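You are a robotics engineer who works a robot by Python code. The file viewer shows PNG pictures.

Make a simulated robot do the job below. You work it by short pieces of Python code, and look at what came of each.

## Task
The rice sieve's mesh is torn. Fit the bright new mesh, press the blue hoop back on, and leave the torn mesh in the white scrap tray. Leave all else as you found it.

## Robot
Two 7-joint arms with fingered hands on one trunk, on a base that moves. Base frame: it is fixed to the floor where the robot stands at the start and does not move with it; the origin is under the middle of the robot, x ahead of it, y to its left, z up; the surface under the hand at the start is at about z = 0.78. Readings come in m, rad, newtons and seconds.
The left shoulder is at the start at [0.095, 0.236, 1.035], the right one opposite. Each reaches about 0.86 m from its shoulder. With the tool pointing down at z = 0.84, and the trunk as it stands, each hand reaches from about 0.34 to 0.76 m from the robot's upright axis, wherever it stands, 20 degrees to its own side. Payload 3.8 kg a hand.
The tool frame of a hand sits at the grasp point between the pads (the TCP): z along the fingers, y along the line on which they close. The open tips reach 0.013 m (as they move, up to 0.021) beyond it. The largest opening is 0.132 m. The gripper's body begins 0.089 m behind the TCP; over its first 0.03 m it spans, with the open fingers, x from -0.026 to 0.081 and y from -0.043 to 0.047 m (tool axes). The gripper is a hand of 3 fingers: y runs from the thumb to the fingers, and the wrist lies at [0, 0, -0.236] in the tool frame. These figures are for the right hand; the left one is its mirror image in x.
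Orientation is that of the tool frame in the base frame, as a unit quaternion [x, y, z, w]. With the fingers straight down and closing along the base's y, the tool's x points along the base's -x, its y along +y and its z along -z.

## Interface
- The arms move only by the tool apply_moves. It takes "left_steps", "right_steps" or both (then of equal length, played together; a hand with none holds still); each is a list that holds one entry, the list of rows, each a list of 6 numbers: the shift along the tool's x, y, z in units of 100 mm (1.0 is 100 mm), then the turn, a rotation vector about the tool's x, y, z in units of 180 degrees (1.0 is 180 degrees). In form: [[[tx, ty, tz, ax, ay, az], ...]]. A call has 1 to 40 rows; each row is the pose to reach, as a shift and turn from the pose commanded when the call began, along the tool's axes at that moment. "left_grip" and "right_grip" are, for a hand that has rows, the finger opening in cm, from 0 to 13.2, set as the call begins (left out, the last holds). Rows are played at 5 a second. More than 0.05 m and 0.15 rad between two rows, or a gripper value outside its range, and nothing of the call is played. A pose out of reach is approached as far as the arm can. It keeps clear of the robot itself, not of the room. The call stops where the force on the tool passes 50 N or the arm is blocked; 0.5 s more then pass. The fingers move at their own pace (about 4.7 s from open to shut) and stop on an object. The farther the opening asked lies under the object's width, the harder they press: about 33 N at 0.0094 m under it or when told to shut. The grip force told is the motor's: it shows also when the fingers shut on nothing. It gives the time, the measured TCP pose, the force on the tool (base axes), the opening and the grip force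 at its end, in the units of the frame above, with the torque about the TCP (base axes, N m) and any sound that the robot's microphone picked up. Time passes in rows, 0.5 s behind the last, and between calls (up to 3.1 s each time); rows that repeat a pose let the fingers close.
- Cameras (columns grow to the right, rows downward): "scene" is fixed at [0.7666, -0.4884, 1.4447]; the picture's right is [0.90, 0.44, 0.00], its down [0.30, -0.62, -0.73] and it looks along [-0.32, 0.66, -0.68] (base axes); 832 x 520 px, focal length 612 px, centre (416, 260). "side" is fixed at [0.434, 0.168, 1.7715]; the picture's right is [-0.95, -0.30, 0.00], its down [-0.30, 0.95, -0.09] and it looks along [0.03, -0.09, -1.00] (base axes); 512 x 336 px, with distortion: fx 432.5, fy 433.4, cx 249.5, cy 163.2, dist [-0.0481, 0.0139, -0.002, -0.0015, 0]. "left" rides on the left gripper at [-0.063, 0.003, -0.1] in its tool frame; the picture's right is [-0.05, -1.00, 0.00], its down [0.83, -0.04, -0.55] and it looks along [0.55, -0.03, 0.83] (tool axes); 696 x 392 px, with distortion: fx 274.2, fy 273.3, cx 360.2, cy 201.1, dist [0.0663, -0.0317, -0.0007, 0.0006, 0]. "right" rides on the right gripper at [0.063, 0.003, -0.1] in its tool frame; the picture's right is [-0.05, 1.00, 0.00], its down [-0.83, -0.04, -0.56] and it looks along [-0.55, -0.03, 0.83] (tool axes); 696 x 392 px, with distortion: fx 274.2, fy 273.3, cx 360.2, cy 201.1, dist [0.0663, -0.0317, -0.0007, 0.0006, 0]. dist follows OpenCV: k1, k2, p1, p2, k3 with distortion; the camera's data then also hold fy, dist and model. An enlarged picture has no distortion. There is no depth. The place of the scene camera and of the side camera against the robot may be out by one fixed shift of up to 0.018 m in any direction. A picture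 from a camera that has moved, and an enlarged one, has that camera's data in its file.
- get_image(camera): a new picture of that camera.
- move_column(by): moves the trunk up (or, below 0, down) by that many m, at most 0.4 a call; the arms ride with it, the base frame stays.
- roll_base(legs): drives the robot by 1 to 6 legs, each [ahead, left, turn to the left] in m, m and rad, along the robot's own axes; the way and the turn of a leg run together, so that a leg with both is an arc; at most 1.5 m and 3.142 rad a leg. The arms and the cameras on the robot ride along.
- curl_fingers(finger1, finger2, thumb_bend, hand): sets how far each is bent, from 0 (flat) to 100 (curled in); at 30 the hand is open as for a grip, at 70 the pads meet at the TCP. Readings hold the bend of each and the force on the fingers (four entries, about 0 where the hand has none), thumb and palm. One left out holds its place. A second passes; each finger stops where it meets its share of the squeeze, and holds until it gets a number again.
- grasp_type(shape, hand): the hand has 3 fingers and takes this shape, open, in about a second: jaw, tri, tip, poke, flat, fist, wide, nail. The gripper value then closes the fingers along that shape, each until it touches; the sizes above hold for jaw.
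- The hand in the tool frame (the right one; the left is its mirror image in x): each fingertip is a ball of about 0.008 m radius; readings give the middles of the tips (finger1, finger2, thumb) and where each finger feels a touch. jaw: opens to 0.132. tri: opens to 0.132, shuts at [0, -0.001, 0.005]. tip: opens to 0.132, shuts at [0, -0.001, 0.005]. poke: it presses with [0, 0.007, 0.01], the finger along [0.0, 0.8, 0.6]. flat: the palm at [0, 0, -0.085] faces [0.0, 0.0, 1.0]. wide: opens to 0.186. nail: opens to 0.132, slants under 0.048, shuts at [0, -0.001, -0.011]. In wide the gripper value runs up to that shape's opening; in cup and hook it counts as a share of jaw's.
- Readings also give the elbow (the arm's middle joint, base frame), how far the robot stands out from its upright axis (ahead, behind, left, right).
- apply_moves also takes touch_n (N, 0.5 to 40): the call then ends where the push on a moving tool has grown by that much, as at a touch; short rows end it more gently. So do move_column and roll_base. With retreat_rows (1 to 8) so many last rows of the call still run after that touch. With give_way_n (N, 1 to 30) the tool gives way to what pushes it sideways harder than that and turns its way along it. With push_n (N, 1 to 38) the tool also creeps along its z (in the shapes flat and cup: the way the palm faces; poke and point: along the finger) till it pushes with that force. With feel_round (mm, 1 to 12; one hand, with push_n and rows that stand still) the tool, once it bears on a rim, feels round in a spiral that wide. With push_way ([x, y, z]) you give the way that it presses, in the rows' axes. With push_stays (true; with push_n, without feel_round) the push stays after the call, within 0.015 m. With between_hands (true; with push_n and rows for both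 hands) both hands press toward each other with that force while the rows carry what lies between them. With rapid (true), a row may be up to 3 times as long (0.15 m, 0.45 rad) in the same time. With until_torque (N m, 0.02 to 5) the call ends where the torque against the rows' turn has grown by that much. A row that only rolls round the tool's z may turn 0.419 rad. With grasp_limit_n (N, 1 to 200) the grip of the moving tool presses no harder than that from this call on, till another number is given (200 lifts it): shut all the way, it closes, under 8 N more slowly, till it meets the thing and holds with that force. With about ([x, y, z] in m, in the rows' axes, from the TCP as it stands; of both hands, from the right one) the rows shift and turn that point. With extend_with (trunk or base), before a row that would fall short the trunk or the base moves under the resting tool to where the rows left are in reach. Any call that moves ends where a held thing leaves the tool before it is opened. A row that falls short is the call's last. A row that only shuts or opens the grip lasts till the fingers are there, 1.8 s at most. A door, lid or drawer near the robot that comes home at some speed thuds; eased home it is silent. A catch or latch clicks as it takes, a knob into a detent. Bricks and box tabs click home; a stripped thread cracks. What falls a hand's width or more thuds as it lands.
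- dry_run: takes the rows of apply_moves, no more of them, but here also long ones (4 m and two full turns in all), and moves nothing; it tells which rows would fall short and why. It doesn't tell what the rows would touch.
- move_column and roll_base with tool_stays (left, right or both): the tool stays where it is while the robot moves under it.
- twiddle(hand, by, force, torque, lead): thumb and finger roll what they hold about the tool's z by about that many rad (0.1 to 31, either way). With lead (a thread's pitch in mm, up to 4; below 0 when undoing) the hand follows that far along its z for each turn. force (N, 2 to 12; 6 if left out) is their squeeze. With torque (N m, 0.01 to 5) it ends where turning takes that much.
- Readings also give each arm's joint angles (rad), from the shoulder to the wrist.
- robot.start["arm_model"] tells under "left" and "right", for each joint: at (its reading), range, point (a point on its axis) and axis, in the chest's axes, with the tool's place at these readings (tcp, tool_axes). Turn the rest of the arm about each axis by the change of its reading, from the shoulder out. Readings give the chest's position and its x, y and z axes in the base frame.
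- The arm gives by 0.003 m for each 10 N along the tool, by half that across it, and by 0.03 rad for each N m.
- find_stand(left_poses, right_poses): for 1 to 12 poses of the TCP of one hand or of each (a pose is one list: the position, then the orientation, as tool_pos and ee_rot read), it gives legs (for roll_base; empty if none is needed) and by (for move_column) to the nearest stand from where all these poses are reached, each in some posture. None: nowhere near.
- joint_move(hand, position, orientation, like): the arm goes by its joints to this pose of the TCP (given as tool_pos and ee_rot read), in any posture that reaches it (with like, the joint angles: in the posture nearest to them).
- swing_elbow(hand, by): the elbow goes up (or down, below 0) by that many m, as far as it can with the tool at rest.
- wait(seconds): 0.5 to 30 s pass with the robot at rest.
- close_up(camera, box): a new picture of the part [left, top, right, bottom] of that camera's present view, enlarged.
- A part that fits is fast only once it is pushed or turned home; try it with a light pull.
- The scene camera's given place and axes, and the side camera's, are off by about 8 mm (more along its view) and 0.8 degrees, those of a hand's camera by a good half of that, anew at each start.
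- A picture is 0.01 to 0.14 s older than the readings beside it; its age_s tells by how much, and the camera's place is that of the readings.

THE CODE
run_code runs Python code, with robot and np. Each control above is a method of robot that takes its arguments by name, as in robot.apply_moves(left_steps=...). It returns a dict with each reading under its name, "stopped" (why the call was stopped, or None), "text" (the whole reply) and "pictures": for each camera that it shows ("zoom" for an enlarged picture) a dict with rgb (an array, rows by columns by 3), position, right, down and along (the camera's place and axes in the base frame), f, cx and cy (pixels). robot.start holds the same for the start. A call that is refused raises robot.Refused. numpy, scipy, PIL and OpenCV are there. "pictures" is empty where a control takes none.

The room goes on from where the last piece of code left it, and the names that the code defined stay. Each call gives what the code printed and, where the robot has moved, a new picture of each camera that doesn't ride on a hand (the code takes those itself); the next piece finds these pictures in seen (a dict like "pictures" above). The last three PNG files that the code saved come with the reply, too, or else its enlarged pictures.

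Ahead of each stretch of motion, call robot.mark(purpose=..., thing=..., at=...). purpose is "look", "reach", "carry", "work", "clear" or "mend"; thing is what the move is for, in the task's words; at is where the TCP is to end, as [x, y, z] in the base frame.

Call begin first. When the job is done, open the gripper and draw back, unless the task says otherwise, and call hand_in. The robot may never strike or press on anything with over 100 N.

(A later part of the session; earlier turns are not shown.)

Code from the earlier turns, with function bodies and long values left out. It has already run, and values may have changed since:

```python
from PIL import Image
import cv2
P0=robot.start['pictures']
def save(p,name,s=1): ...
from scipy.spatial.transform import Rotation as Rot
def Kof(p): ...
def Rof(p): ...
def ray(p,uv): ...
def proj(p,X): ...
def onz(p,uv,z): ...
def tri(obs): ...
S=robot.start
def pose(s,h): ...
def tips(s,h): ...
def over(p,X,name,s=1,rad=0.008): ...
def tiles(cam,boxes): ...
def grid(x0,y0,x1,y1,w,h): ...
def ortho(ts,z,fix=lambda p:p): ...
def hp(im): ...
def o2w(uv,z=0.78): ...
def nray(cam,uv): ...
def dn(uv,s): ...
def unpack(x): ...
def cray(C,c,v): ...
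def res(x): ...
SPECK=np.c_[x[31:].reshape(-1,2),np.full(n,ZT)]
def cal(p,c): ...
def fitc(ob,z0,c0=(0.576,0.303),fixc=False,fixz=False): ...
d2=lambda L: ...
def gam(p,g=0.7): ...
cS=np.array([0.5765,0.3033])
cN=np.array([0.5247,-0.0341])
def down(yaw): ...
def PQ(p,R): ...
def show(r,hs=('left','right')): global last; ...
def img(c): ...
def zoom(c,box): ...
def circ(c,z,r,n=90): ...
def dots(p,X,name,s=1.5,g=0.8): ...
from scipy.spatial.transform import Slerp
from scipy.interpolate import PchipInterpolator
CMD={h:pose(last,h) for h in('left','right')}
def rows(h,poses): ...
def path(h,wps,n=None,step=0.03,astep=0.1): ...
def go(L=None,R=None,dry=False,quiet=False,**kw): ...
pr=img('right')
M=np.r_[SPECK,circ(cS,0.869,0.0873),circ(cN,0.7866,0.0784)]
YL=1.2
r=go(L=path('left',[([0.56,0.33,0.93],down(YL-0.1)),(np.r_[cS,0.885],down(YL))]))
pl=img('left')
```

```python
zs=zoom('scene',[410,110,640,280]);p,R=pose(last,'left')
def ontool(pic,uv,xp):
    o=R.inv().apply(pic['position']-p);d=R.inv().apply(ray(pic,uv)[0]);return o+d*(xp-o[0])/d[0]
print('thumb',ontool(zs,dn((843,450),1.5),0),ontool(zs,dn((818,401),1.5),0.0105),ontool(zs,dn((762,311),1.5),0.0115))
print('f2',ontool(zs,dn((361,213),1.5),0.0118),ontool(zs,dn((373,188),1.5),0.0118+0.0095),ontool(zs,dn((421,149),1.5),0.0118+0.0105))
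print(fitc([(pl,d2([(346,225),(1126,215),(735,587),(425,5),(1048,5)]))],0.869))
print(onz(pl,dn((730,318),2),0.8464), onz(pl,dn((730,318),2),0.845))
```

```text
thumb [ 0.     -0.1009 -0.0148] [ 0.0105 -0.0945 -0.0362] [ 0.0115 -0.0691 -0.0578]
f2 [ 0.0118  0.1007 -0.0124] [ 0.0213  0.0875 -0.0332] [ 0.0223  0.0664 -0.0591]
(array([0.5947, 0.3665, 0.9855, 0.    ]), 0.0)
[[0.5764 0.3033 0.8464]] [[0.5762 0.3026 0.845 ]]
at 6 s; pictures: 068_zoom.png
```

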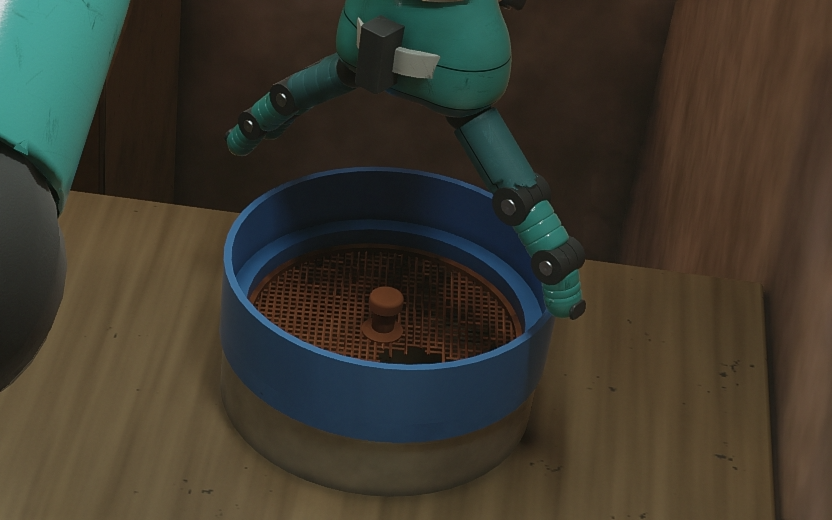

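```python
g=robot.get_image(camera='left');print(list(g.keys()));print(g['text'])
CT={}
for h in('left','right'):
    p,R=pose(S,h);CT[h]=(R.inv().apply(P0[h]['position']-p),R.inv()*Rot.from_matrix(Rof(P0[h])))
def now(h):
    g=robot.get_image(camera=h)
    if h+'_tool_pos' in g: return pose(g,h)
    q=g['pictures'][h];R=Rot.from_matrix(Rof(q))*CT[h][1].inv();return q['position']-R.apply(CT[h][0]),R
CMD['left']=now('left');print(CMD['left'][0],CMD['left'][1].as_quat())
robot.mark(purpose='reach',thing='blue hoop',at=[*cS.tolist(),0.847])
r=go(L=path('left',[(np.r_[cS,0.866],down(YL)),(np.r_[cS,0.847],down(YL))],n=7),touch_n=4)
save(zoom('scene',[420,130,620,275]),'b.png',1.5)
```

```text
['stopped', 'text', 'taken', 'pictures']
taken
[0.5765 0.3049 0.8845] [-0.5638  0.8259  0.0015  0.0004]
t 8.5 stopped None
left pos [0.5764, 0.3023, 0.8475] rot [-0.568, 0.823, 0.0, -0.001] F [0.0, 0.6, -0.4] T [-0.01, 0.0, -0.01] w 0.1851 gf 0.0 [0.0, 0.1, 0.1, 0.1, 0.1, 0.0]
   tips [[-0.0119, 0.102, -0.013], [0.0118, 0.1021, -0.013], [0.0002, -0.1023, -0.0162]] q [2.084, 0.901, -1.328, 1.649, -1.45, 1.573, 0.606] elb [0.3854, 0.529, 1.0802]
left joints allow a turn about the tool's z of: [3.491, -2.443]
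robot x, y, heading: [0.08, 0.102, 0.242]
chest position: [0.1276, 0.1147, 1.0349]
at 8 s; pictures: scene, side, b.png
```

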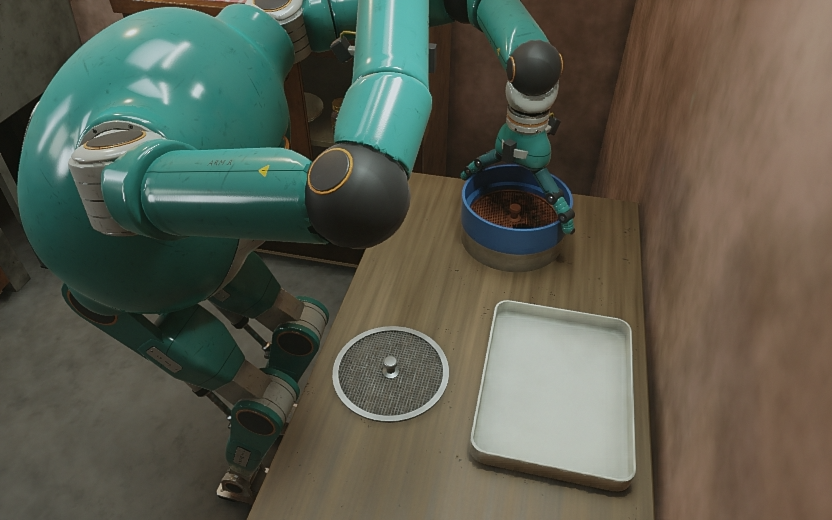

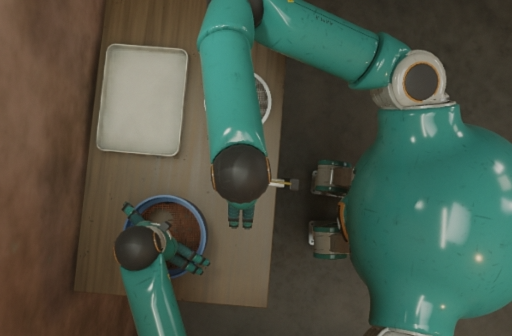

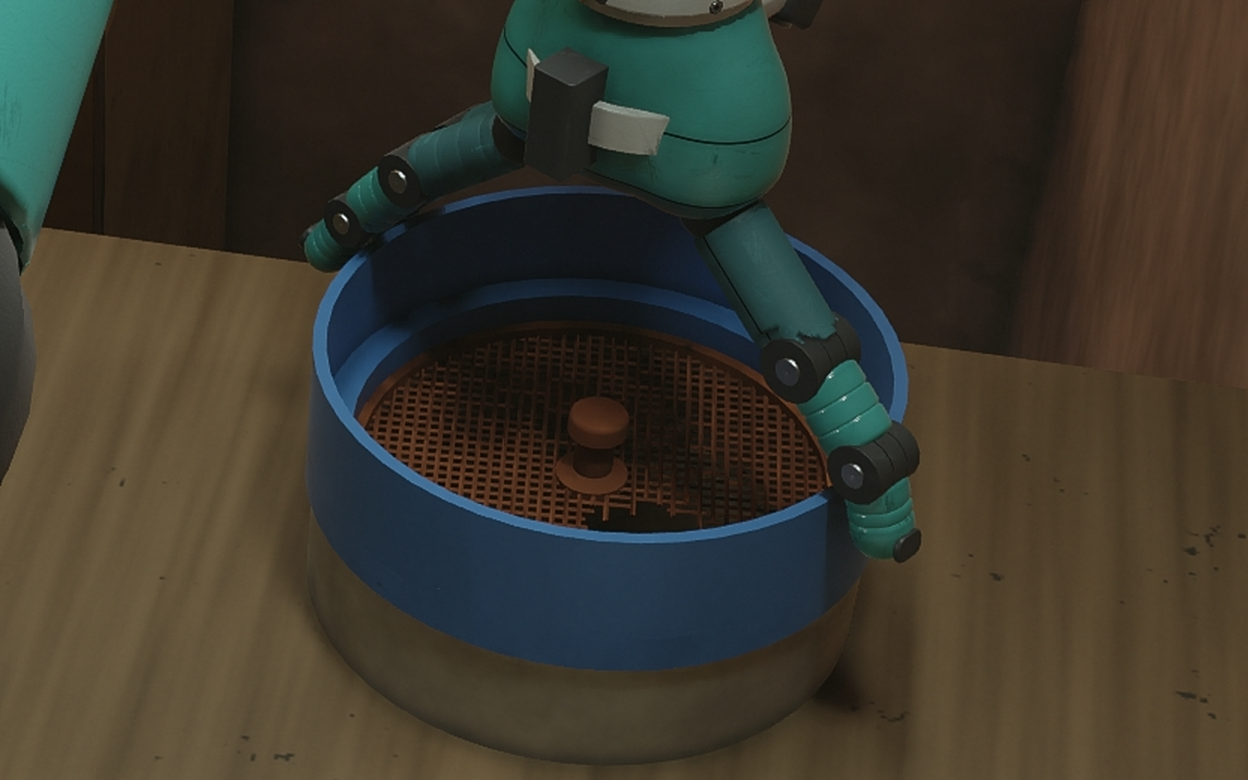

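```python
REF_L=img('left');REF_LP=now('left')
robot.mark(purpose='reach',thing='blue hoop',at=[*cS.tolist(),0.847])
r=go(L=[CMD['left']]*3,left_grip=15.0)
print(r['left_bend'],tips(r,'left'))
save(zoom('scene',[420,130,620,275]),'b.png',1.5);G_L=img('left');save(gam(G_L),'a.png',2)
```

```text
t 9.8 stopped None
left pos [0.5761, 0.302, 0.8505] rot [-0.567, 0.824, 0.002, -0.002] F [-2.4, 0.3, 5.2] T [0.03, 0.1, 0.0] w 0.1761 gf 32.8 [16.5, 17.6, 0.0, 0.0, 32.1, 0.1]
   tips [[-0.0123, 0.0949, -0.0078], [0.0118, 0.0954, -0.0086], [-0.0002, -0.0946, -0.0114]] q [2.087, 0.901, -1.326, 1.648, -1.445, 1.58, 0.604] elb [0.3834, 0.5305, 1.0788]
left_mean force: [-1.2, 0.46, 3.23]
left_touch: [[-0.0112, 0.0855, -0.0186], [0.0123, 0.0861, -0.0177], [-0.0002, -0.0868, -0.0189]]
right_mean force: [-0.11, 0.05, 0.14]
left joints allow a turn about the tool's z of: [3.491, -2.443]
robot x, y, heading: [0.08, 0.102, 0.242]
chest position: [0.1268, 0.1135, 1.0351]
[10.0, 10.0, 0.0] [[0.4919 0.3474 0.8588]
 [0.4828 0.3251 0.8596]
 [0.6646 0.2684 0.8614]]
at 10 s; pictures: scene, side, b.png, a.png
```

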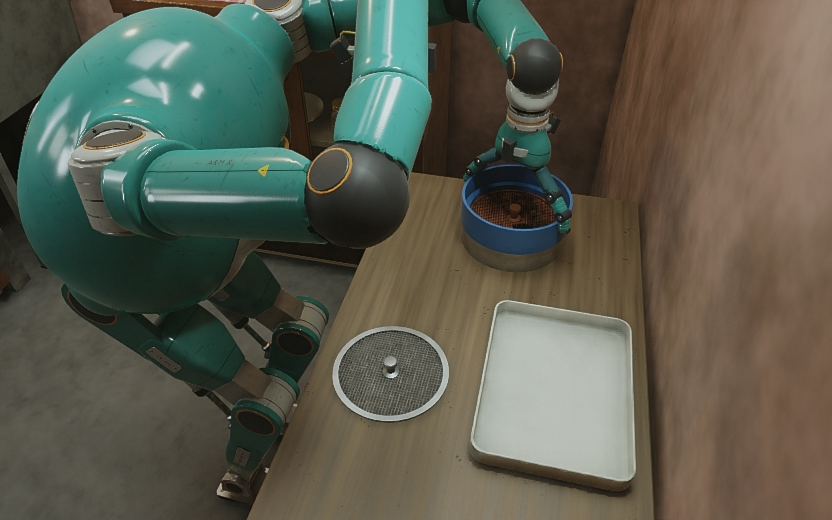

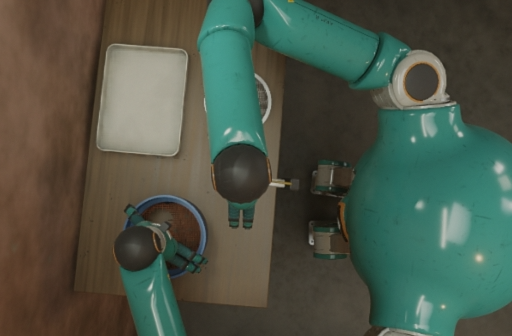

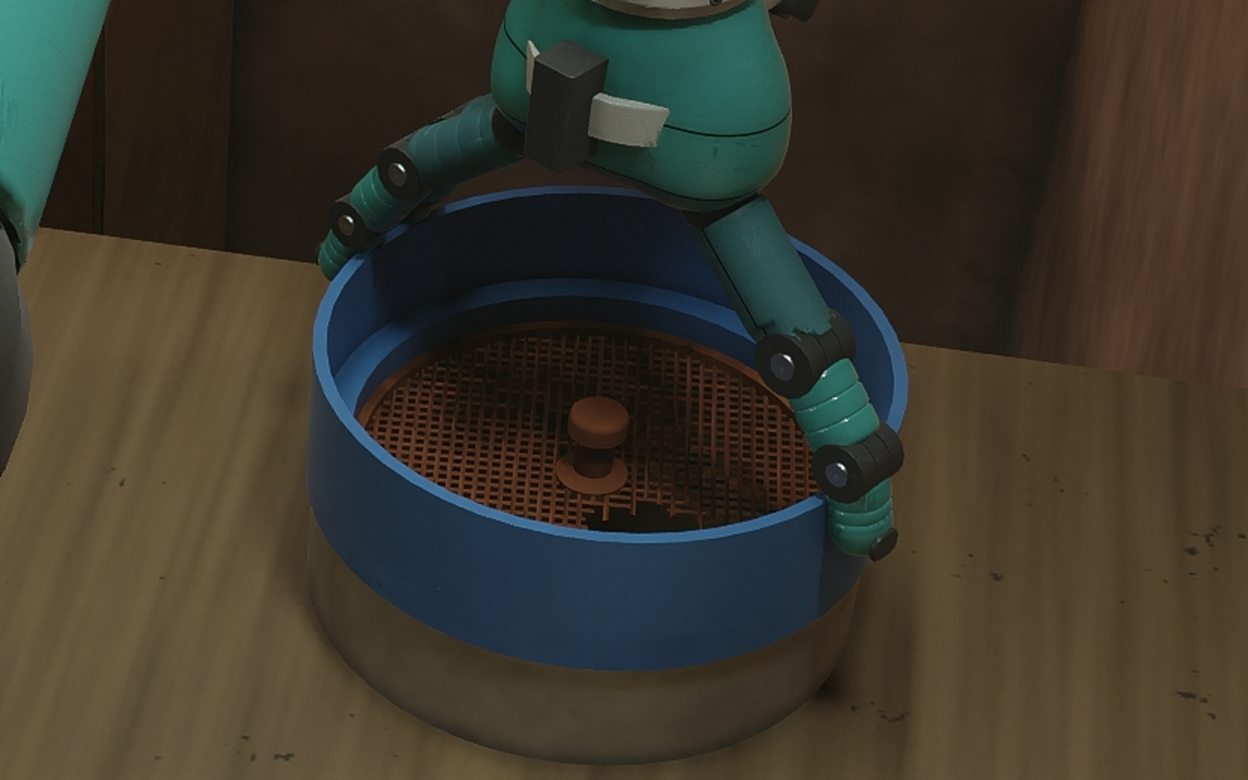

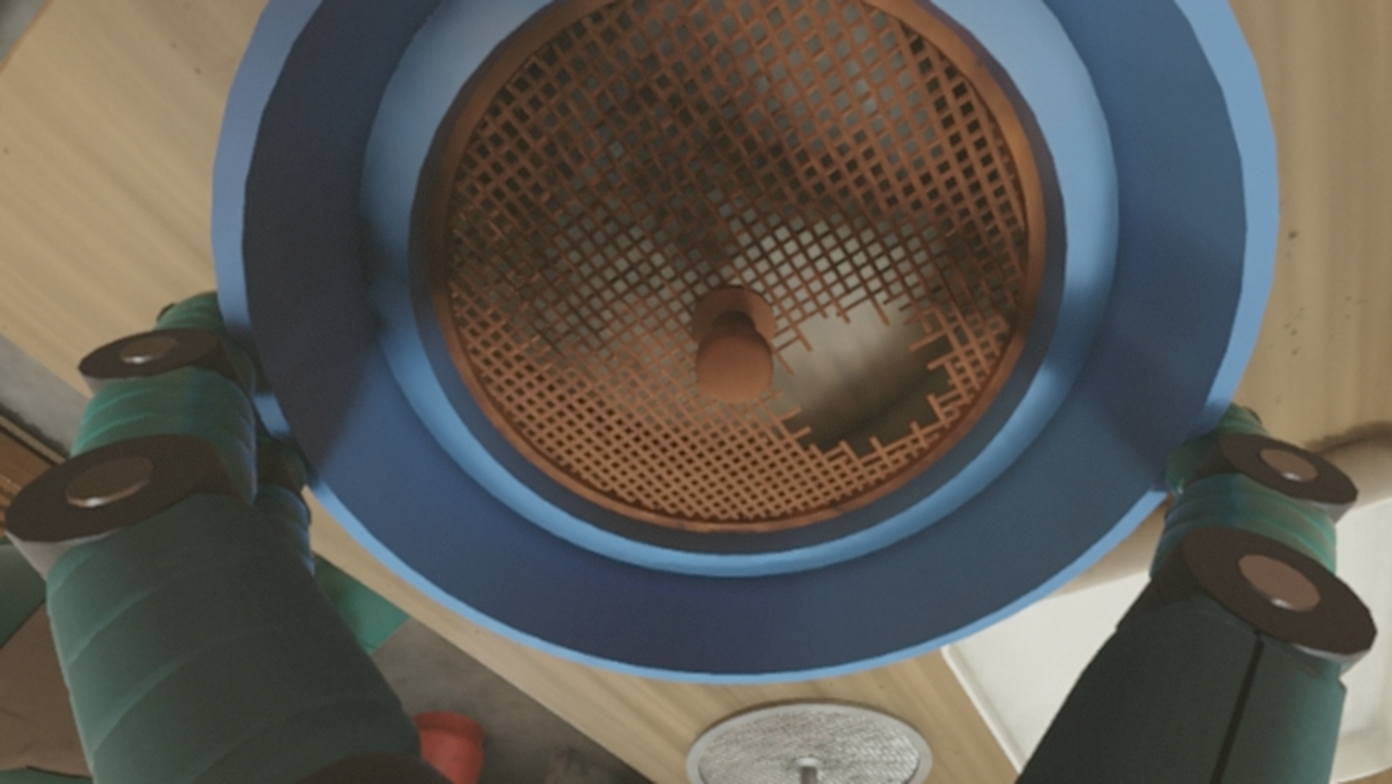

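```python
GP=now('left');print(GP[0],GP[1].as_quat())
robot.mark(purpose='work',thing='blue hoop',at=[*cS.tolist(),0.865])
c0,R0=CMD['left']
r=go(L=[(c0+[0,0,0.002*i],R0) for i in range(1,9)],touch_n=28)
save(zoom('scene',[420,130,620,275]),'b.png',1.5);save(gam(img('left')),'a.png',2)
```

```text
[0.5755 0.301  0.8503] [-0.5665  0.8241  0.0021  0.0001]
t 11.8 stopped None
left pos [0.5769, 0.3012, 0.8625] rot [-0.567, 0.824, 0.0, -0.002] F [0.2, 1.6, -7.2] T [0.01, 0.0, -0.01] w 0.1757 gf 32.5 [15.0, 15.6, 0.0, 0.0, 32.3, 0.0]
   tips [[-0.0117, 0.0934, -0.0082], [0.0122, 0.0938, -0.0072], [0.0005, -0.0948, -0.0101]] q [2.108, 0.904, -1.312, 1.641, -1.429, 1.599, 0.602] elb [0.3846, 0.531, 1.0877]
left_touch: [[-0.0108, 0.0854, -0.0152], [0.012, 0.0865, -0.0143], [-0.0003, -0.0877, -0.0183]]
left joints allow a turn about the tool's z of: [3.491, -2.443]
robot x, y, heading: [0.08, 0.102, 0.242]
chest position: [0.1283, 0.115, 1.0353]
at 12 s; pictures: scene, side, b.png, a.png
```

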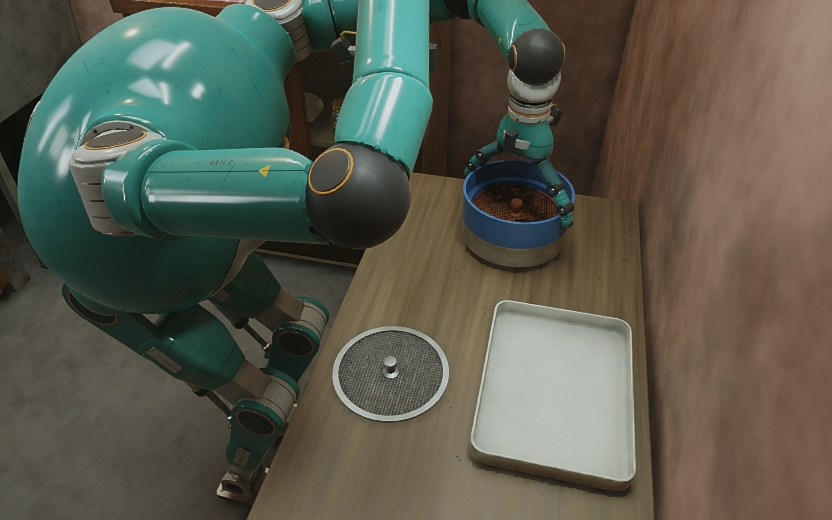

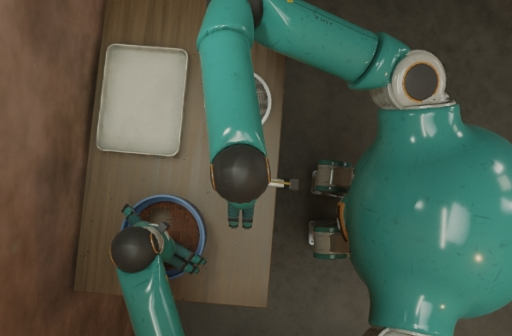

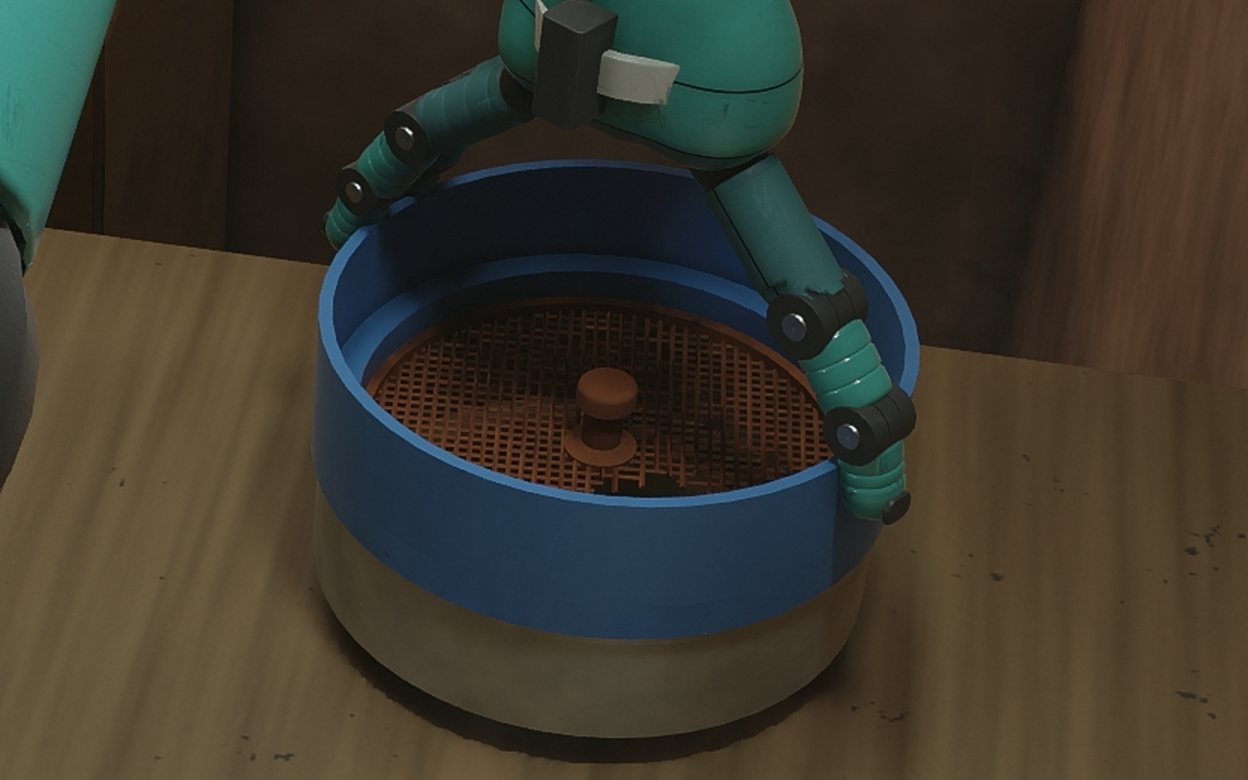

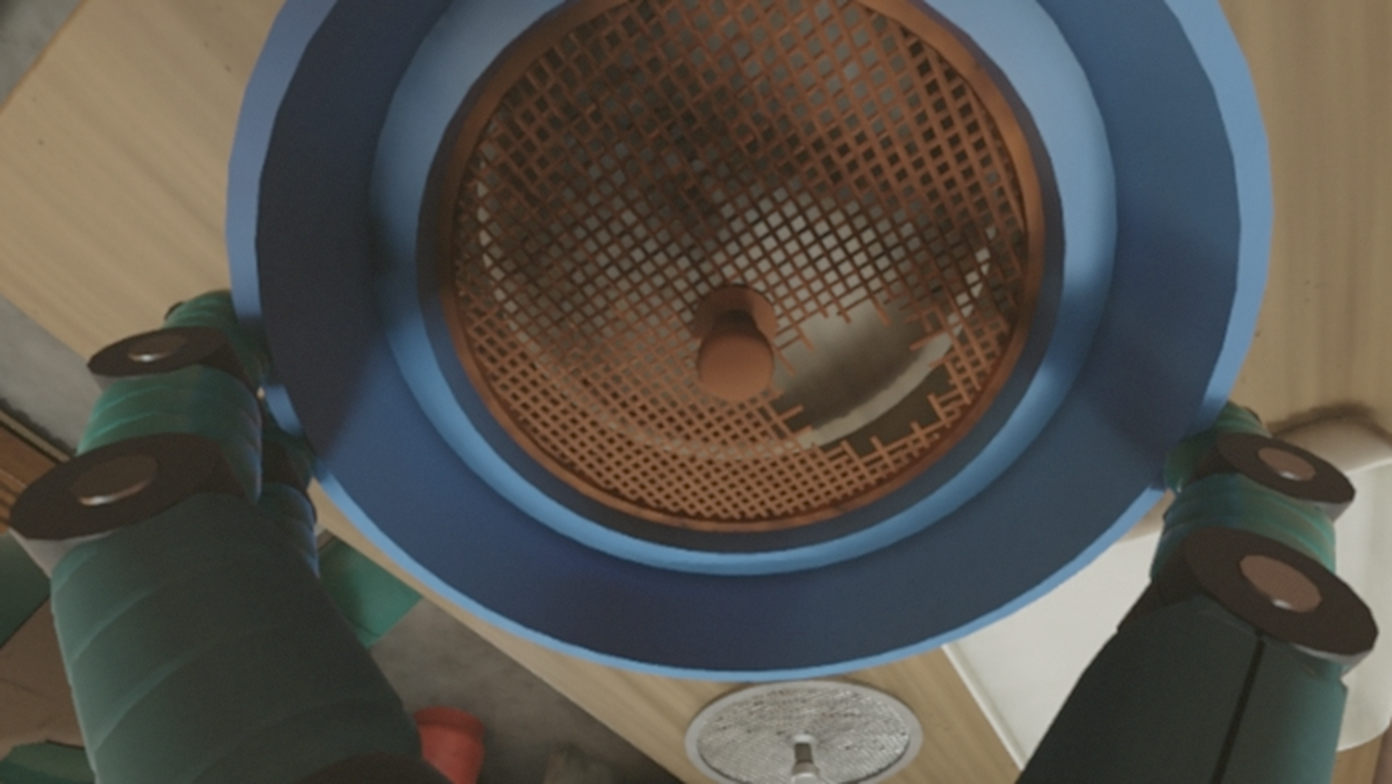

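```python
save(gam(img('left')),'a.png',2)
zb=zoom('scene',[440,70,620,182]);save(gam(zb),'b.png',1.5)
zc=zoom('right',[380,250,630,392]);save(gam(zc),'c.png',2)
print(now('left')[0])
```

```text
[0.5775 0.3005 0.8639]
at 12 s; pictures: a.png, b.png, c.png
```

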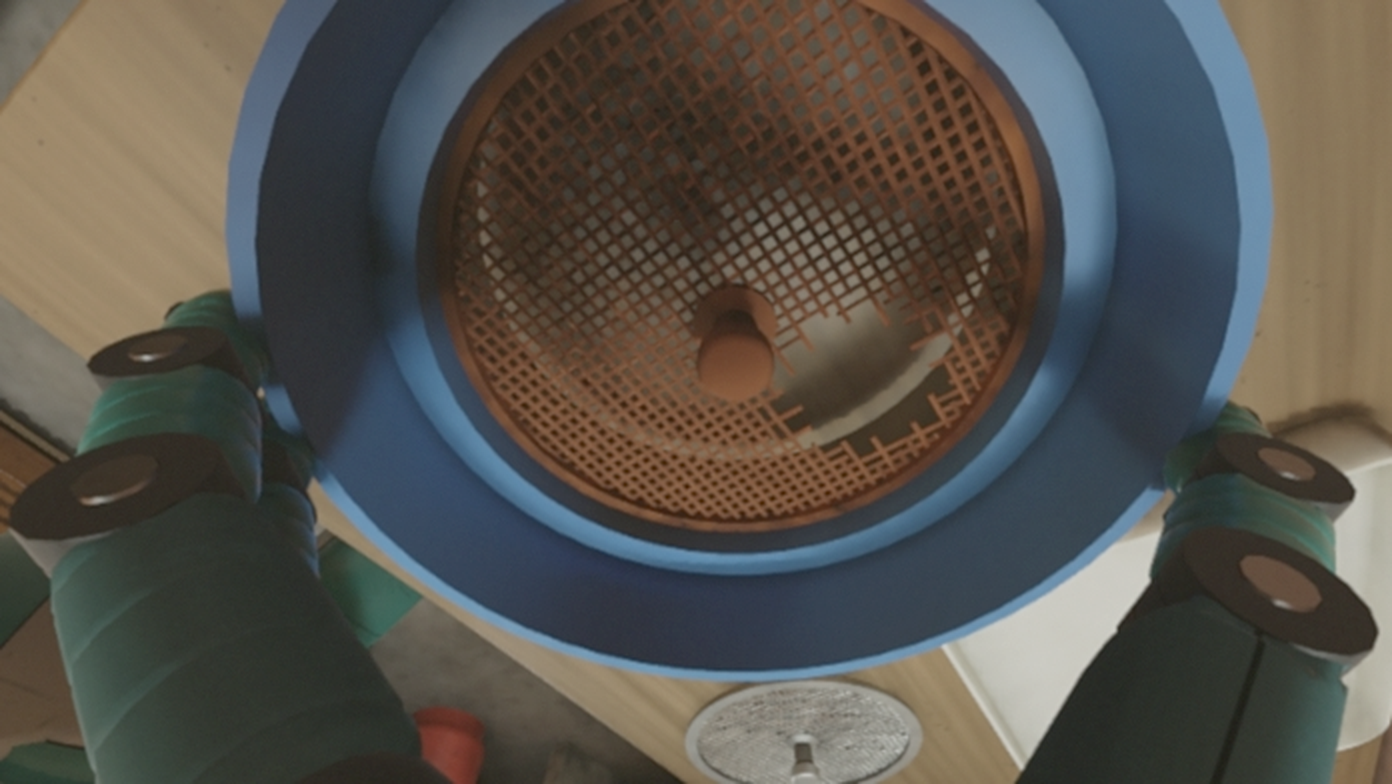

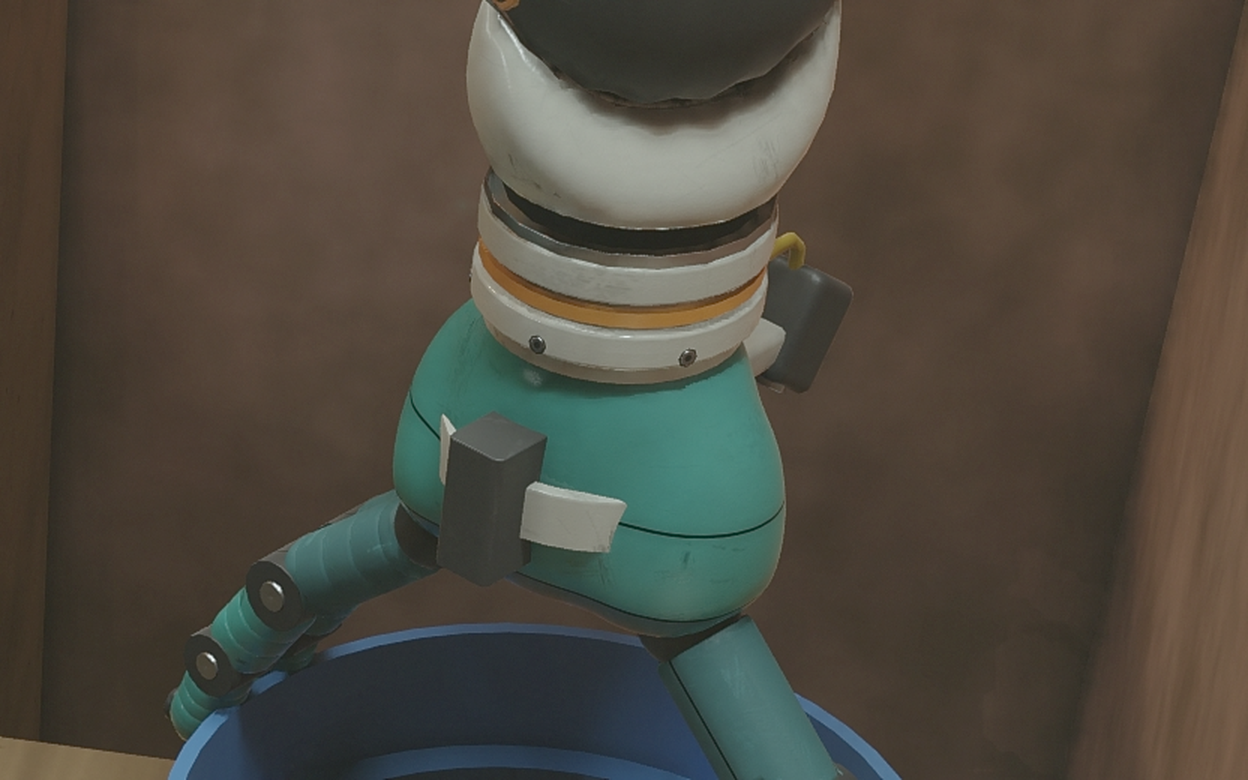

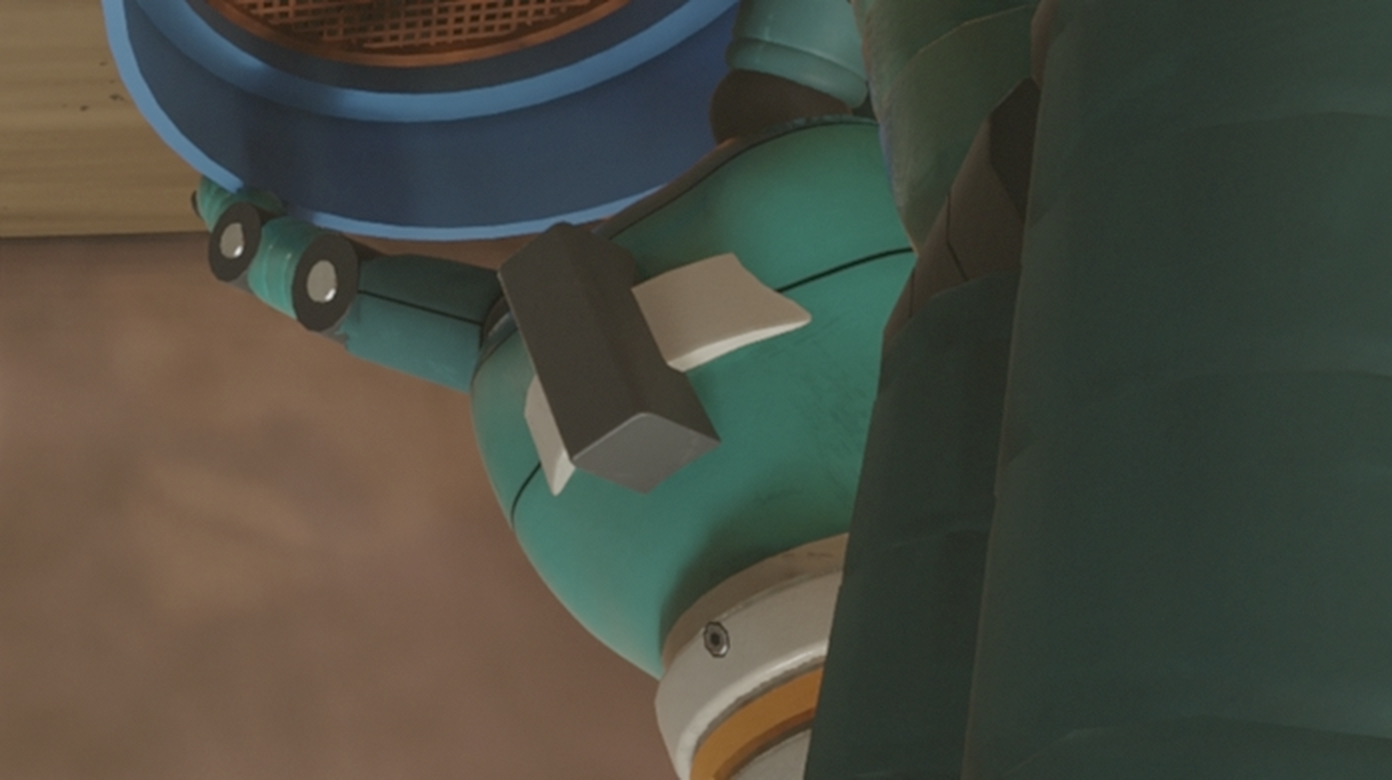

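```python
p,R=now('left')
for a,b in [((497,462),(574,461)),((451,436),(643,414)),((486,586),(500,272)),((438,560),(560,225))]:
    X,e=tri([(zb,dn(a,1.5)),(zc,dn(b,2))]);print(R.inv().apply(X-p),e)
print('cam box',ontool(zb,dn((852,290),1.5),-0.081),ontool(zb,dn((806,392),1.5),-0.081))
print('knob',tri([(zoom('scene',[420,130,620,275]),dn((607,385),1.5)),(img('left'),dn((735,371),2))]))
```

```text
[ 0.0395 -0.0044 -0.1335] [7.355720008822007e-05, 7.355720008868859e-05]
[ 0.0395  0.008  -0.1338] [0.00035020862043538896, 0.0003502086204354155]
[ 0.0389 -0.0049 -0.1036] [0.00033656623320303344, 0.00033656623320311925]
[ 0.0394  0.0078 -0.104 ] [0.000415814001206308, 0.0004158140012063368]
cam box [-0.081  -0.0043 -0.1264] [-0.081   0.0027 -0.0981]
knob (array([0.5785, 0.3012, 0.859 ]), [0.00045485953734292103, 0.0004548595373427405])
at 12 s; pictures: 090_zoom.png
```

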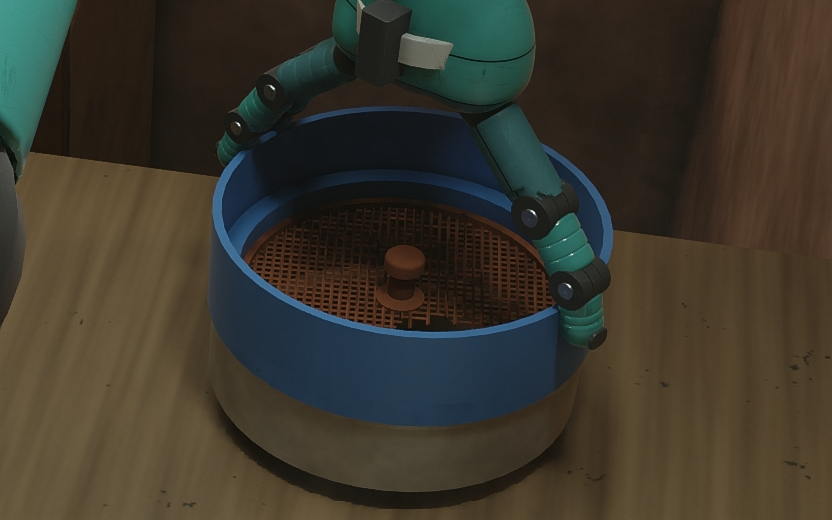

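```python
TH=np.radians(52);RT=down(YL)*Rot.from_euler('y',-TH);zt_=RT.apply([0,0,1])
knob=np.array([0.5772,0.3022,0.8464])
f1=np.array([0.012,0.0155,0.008])
tcp_press=knob+[0,0,0.008]-RT.apply(f1)
print(tcp_press)
CMD['right']=now('right')
pre=tcp_press-0.035*zt_+[0,0,0.008]
RP=path('right',[(tcp_press-0.12*zt_+[0,0,0.012],RT),(pre,RT)],n=22)
c1,R1=CMD['left']
LP=path('left',[(c1+[-0.0005,0.001,-0.0145],R1)],n=6)
go(L=LP,R=RP+[(tcp_press+[0,0,0.006],RT),(tcp_press-[0,0,0.006],RT)],dry=True)
```

```text
[0.592  0.2976 0.8688]
every row is in reach
left fingertips at the last pose, as now bent (base frame): [[0.493, 0.348, 0.857], [0.484, 0.325, 0.856], [0.665, 0.269, 0.859]]
right fingertips at the last pose, as now bent (base frame): [[0.521, 0.32, 0.852], [0.527, 0.334, 0.871], [0.663, 0.273, 0.862]]
at 12 s; pictures: scene, side
```

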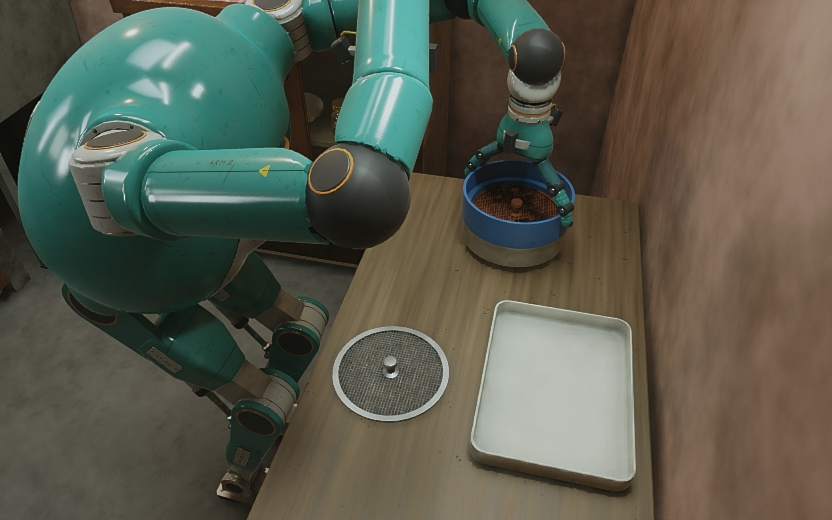

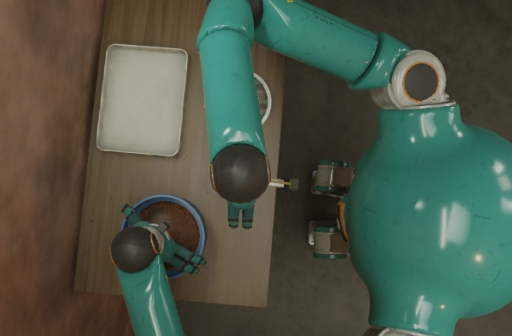

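```python
robot.mark(purpose='reach',thing='torn mesh (to hold the sieve down)',at=pre.tolist())
r=go(L=LP,R=RP,right_grip=1.5)
print(tips(r,'right'))
pl=img('left');pr=img('right');save(gam(pl),'a.png',2);save(gam(pr),'c.png',2)
zs=zoom('scene',[400,120,620,280]);save(gam(zs),'b.png',1.5)
```

```text
t 16.6 stopped None
left pos [0.5774, 0.3021, 0.8527] rot [-0.568, 0.823, 0.007, -0.006] F [3.5, -1.8, 4.8] T [0.25, 0.66, 0.02] w 0.1756 gf 33.1 [14.0, 14.3, 0.1, 0.1, 30.6, 0.0]
   tips [[-0.012, 0.0946, -0.0073], [0.0122, 0.0934, -0.0071], [0.0005, -0.0948, -0.0101]] q [2.096, 0.89, -1.323, 1.623, -1.433, 1.599, 0.592] elb [0.3848, 0.5252, 1.0818]
right pos [0.5816, 0.271, 0.9004] rot [-0.509, 0.74, 0.249, 0.362] F [-0.5, 0.1, 0.1] T [0.0, 0.05, 0.02] w 0.0143 gf 0.1 [0.1, 0.1, 0.1, 0.0, 0.0, 0.1]
   tips [[0.0125, 0.0142, 0.0054], [-0.0121, 0.0149, 0.0049], [-0.0005, -0.0158, 0.0044]] q [1.7, 0.993, -0.979, 2.138, 1.009, -0.981, -0.918] elb [0.537, -0.1954, 0.9928]
left_touch: [[-0.0092, 0.0871, -0.0126], [0.0113, 0.0862, -0.0126], [0.0001, -0.0878, -0.0177]]
left joints allow a turn about the tool's z of: [3.491, -2.443]
right joints allow a turn about the tool's z of: [5.236, -4.363]
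robot x, y, heading: [0.08, 0.102, 0.242]
chest position: [0.128, 0.1146, 1.0356]
[[0.5671 0.2729 0.8872]
 [0.5717 0.2869 0.9069]
 [0.5977 0.2689 0.8981]]
at 17 s; pictures: scene, side, a.png, c.png, b.png
```

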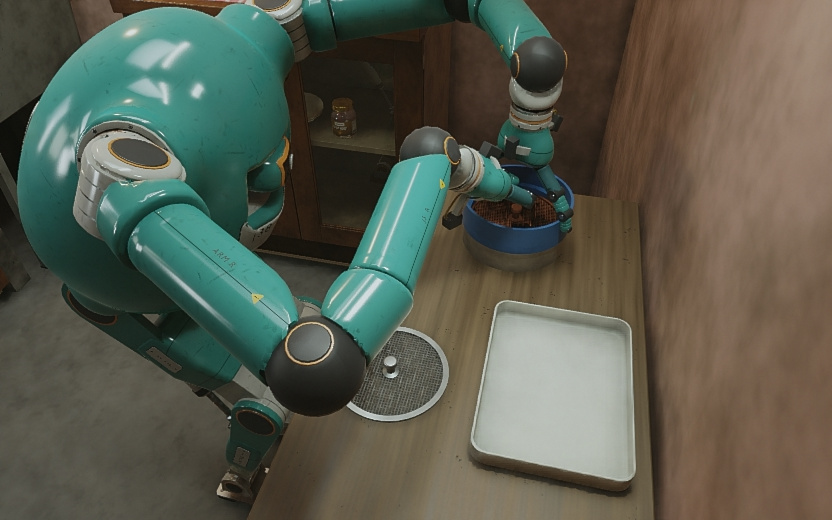

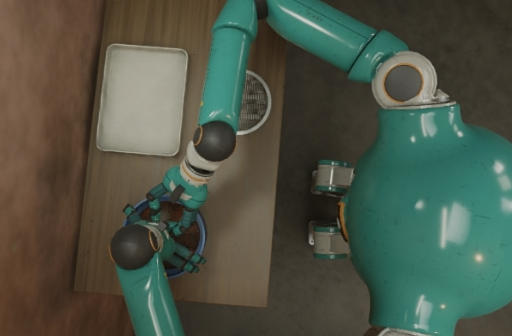

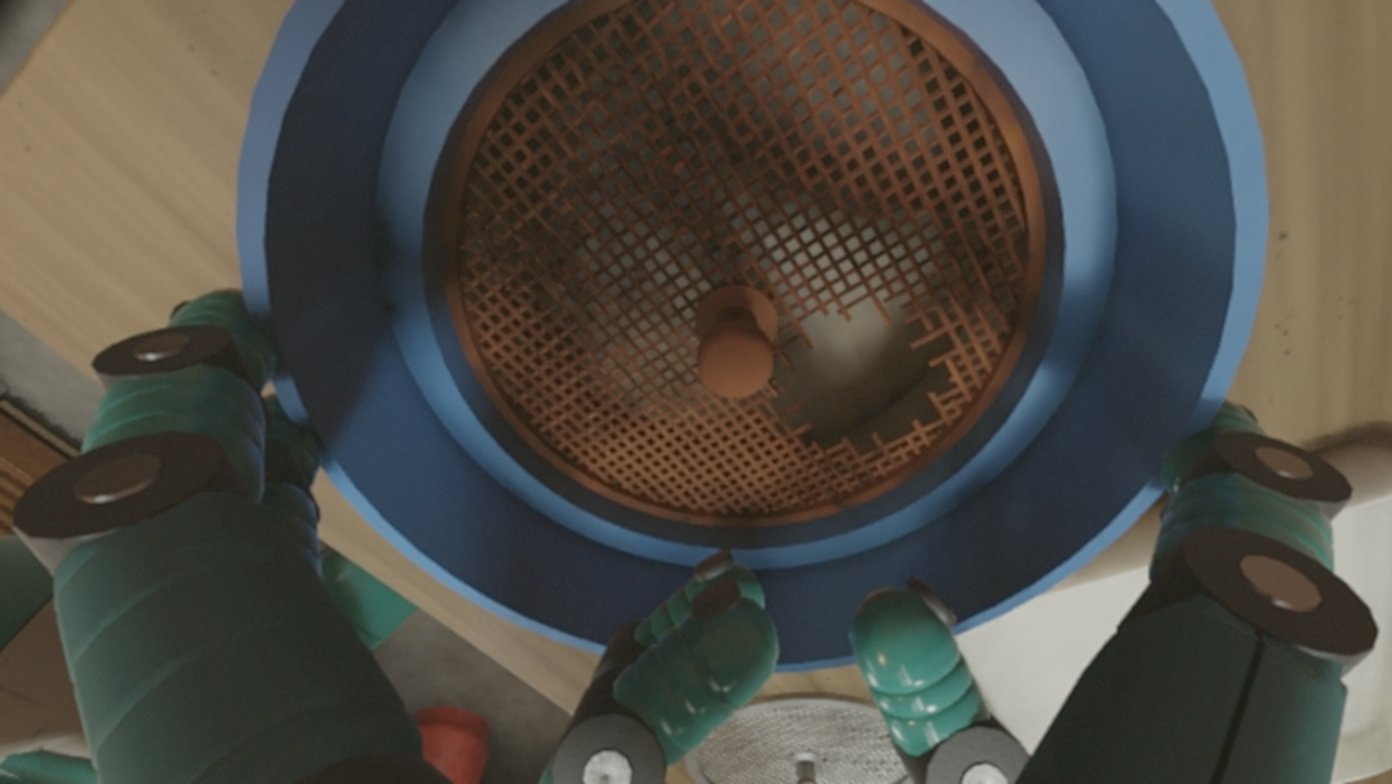

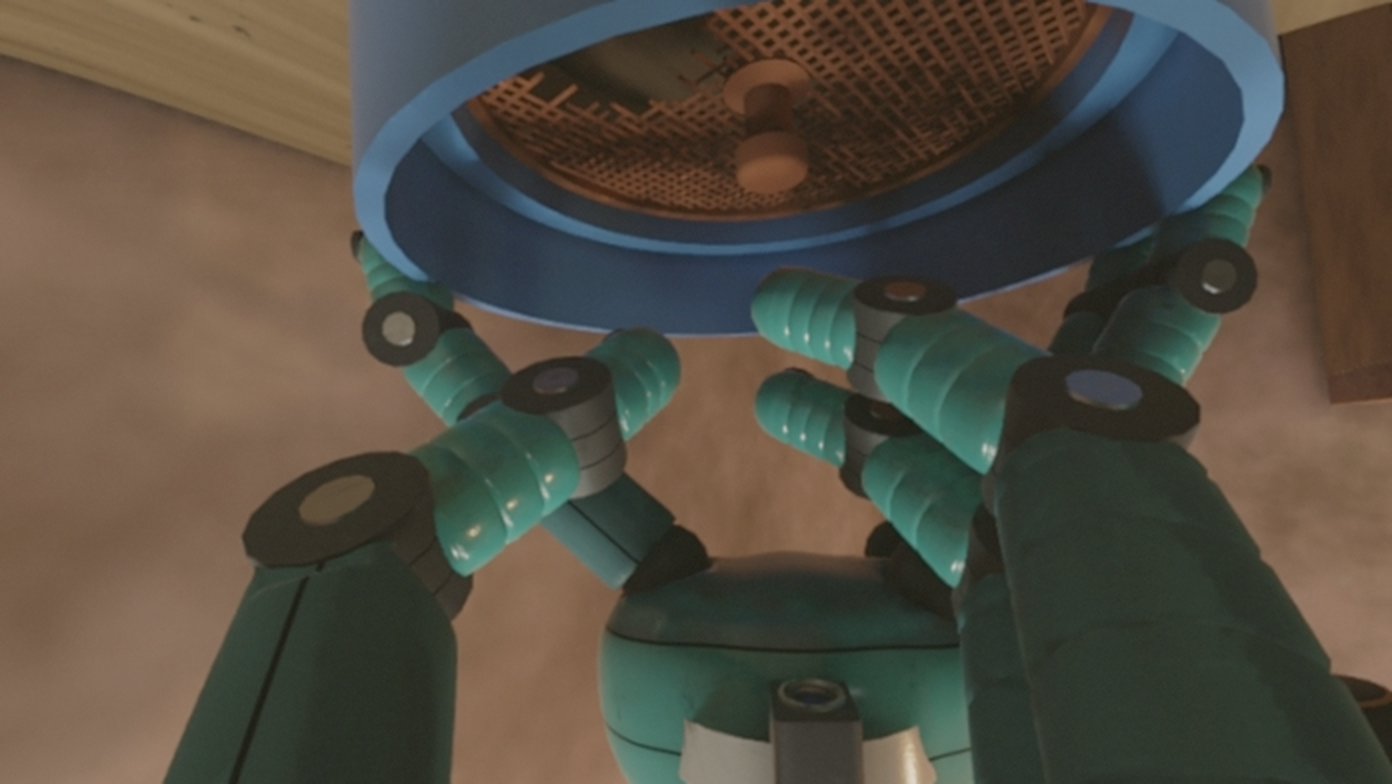

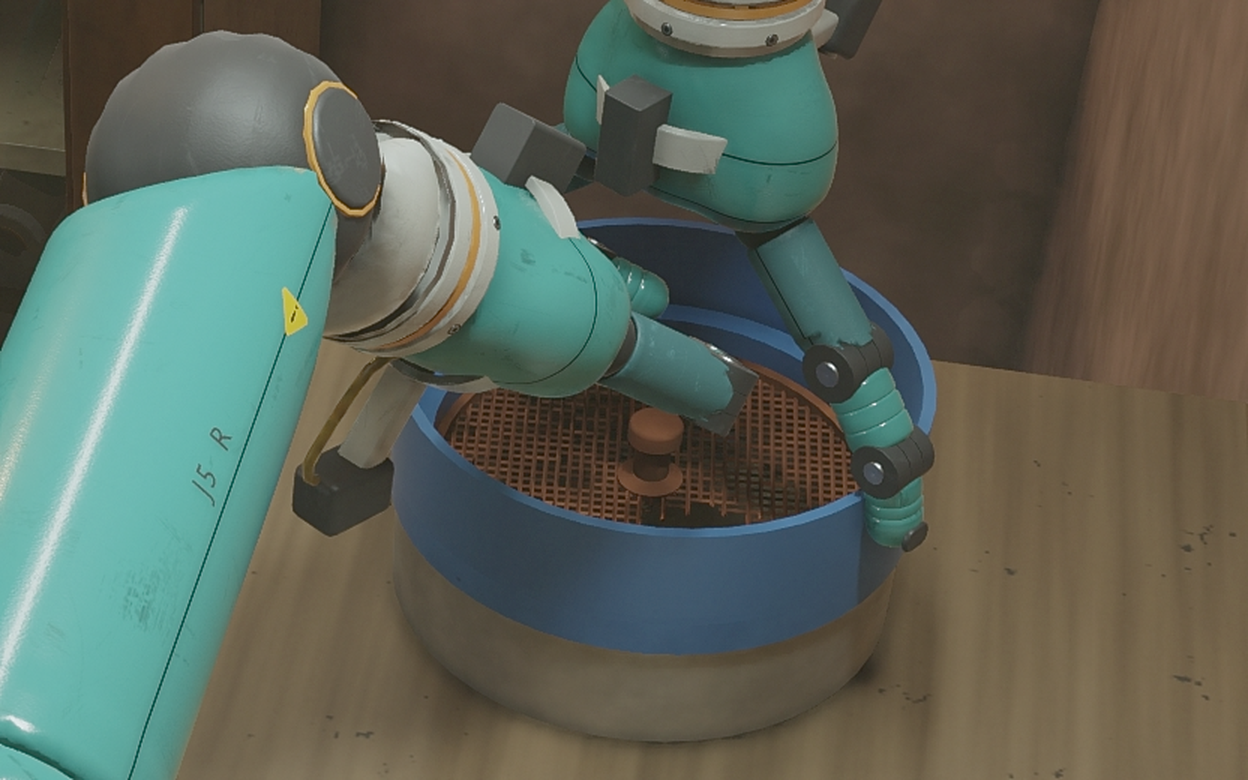

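```python
kn,e=tri([(pl,dn((735,367),2)),(pr,dn((772,175),2)),(zs,dn((656,424),1.5))]);print(kn,e)
knob=np.r_[kn[:2],0.8464]
f1=np.array([0.012,0.0150,0.005])
dY=np.array([np.cos(YL),np.sin(YL),0]);yL=down(YL).apply([0,1,0])
tcp_press=knob+[0,0,0.008]-0.001*dY-RT.apply(f1)
CMD['right']=now('right');print(CMD['right'][0],tcp_press,CMD['left'][0])
robot.mark(purpose='mend',thing='blue hoop',at=[*knob[:2].tolist(),0.845])
LP=path('left',[(np.r_[cS+[0.0004,0.0005],0.845]+0.0012*yL,R1)],n=7)
RP=path('right',[(tcp_press-0.006*zt_+[0,0,0.007],RT),(tcp_press+[0,0,0.002],RT)],n=7)
r=go(L=LP,R=RP,left_grip=18.6)
print(tips(r,'right'))
def views(box=[400,120,620,280]):
    global pl,pr,zs
    pl=img('left');pr=img('right');save(gam(pl),'a.png',1.6);save(gam(pr),'c.png',1.6)
    zs=zoom('scene',box);save(gam(zs),'b.png',1.5)
views()
```

```text
[0.5781 0.3011 0.8484] [0.0010718260158464464, 0.001654148447620434, 0.000713482806875369]
[0.5817 0.2728 0.9004] [0.593  0.2979 0.8669] [0.576  0.3043 0.8485]
t 19.2 stopped None
left pos [0.5754, 0.302, 0.8461] rot [-0.566, 0.824, 0.0, 0.0] F [-0.7, 1.0, 1.6] T [0.01, 0.01, -0.01] w 0.1843 gf 0.0 [0.3, 0.5, 0.1, 0.0, 1.0, 0.1]
   tips [[-0.0125, 0.1001, -0.0114], [0.0119, 0.0999, -0.0114], [-0.0003, -0.0989, -0.0141]] q [2.079, 0.902, -1.323, 1.653, -1.456, 1.573, 0.604] elb [0.3828, 0.5309, 1.0808]
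right pos [0.5936, 0.2969, 0.8678] rot [-0.506, 0.743, 0.246, 0.363] F [-0.6, -0.7, 0.7] T [0.0, 0.0, 0.01] w 0.0143 gf 0.0 [0.1, 0.0, 0.1, 0.0, 0.0, 0.1]
   tips [[0.0125, 0.0142, 0.0054], [-0.0121, 0.0149, 0.0049], [-0.0005, -0.0158, 0.0044]] q [1.672, 0.899, -1.026, 2.046, 0.918, -0.953, -0.92] elb [0.5387, -0.1723, 0.9735]
left_touch: [[-0.0104, 0.0845, -0.0223], [0.0107, 0.0846, -0.0221], [-0.0001, -0.0891, -0.0218]]
left joints allow a turn about the tool's z of: [3.491, -2.443]
right joints allow a turn about the tool's z of: [5.236, -4.363]
robot x, y, heading: [0.08, 0.102, 0.242]
chest position: [0.1278, 0.1148, 1.0356]
[[0.5792 0.2989 0.8546]
 [0.5839 0.3129 0.8743]
 [0.6097 0.2946 0.8655]]
at 19 s; pictures: scene, side, a.png, c.png, b.png
```

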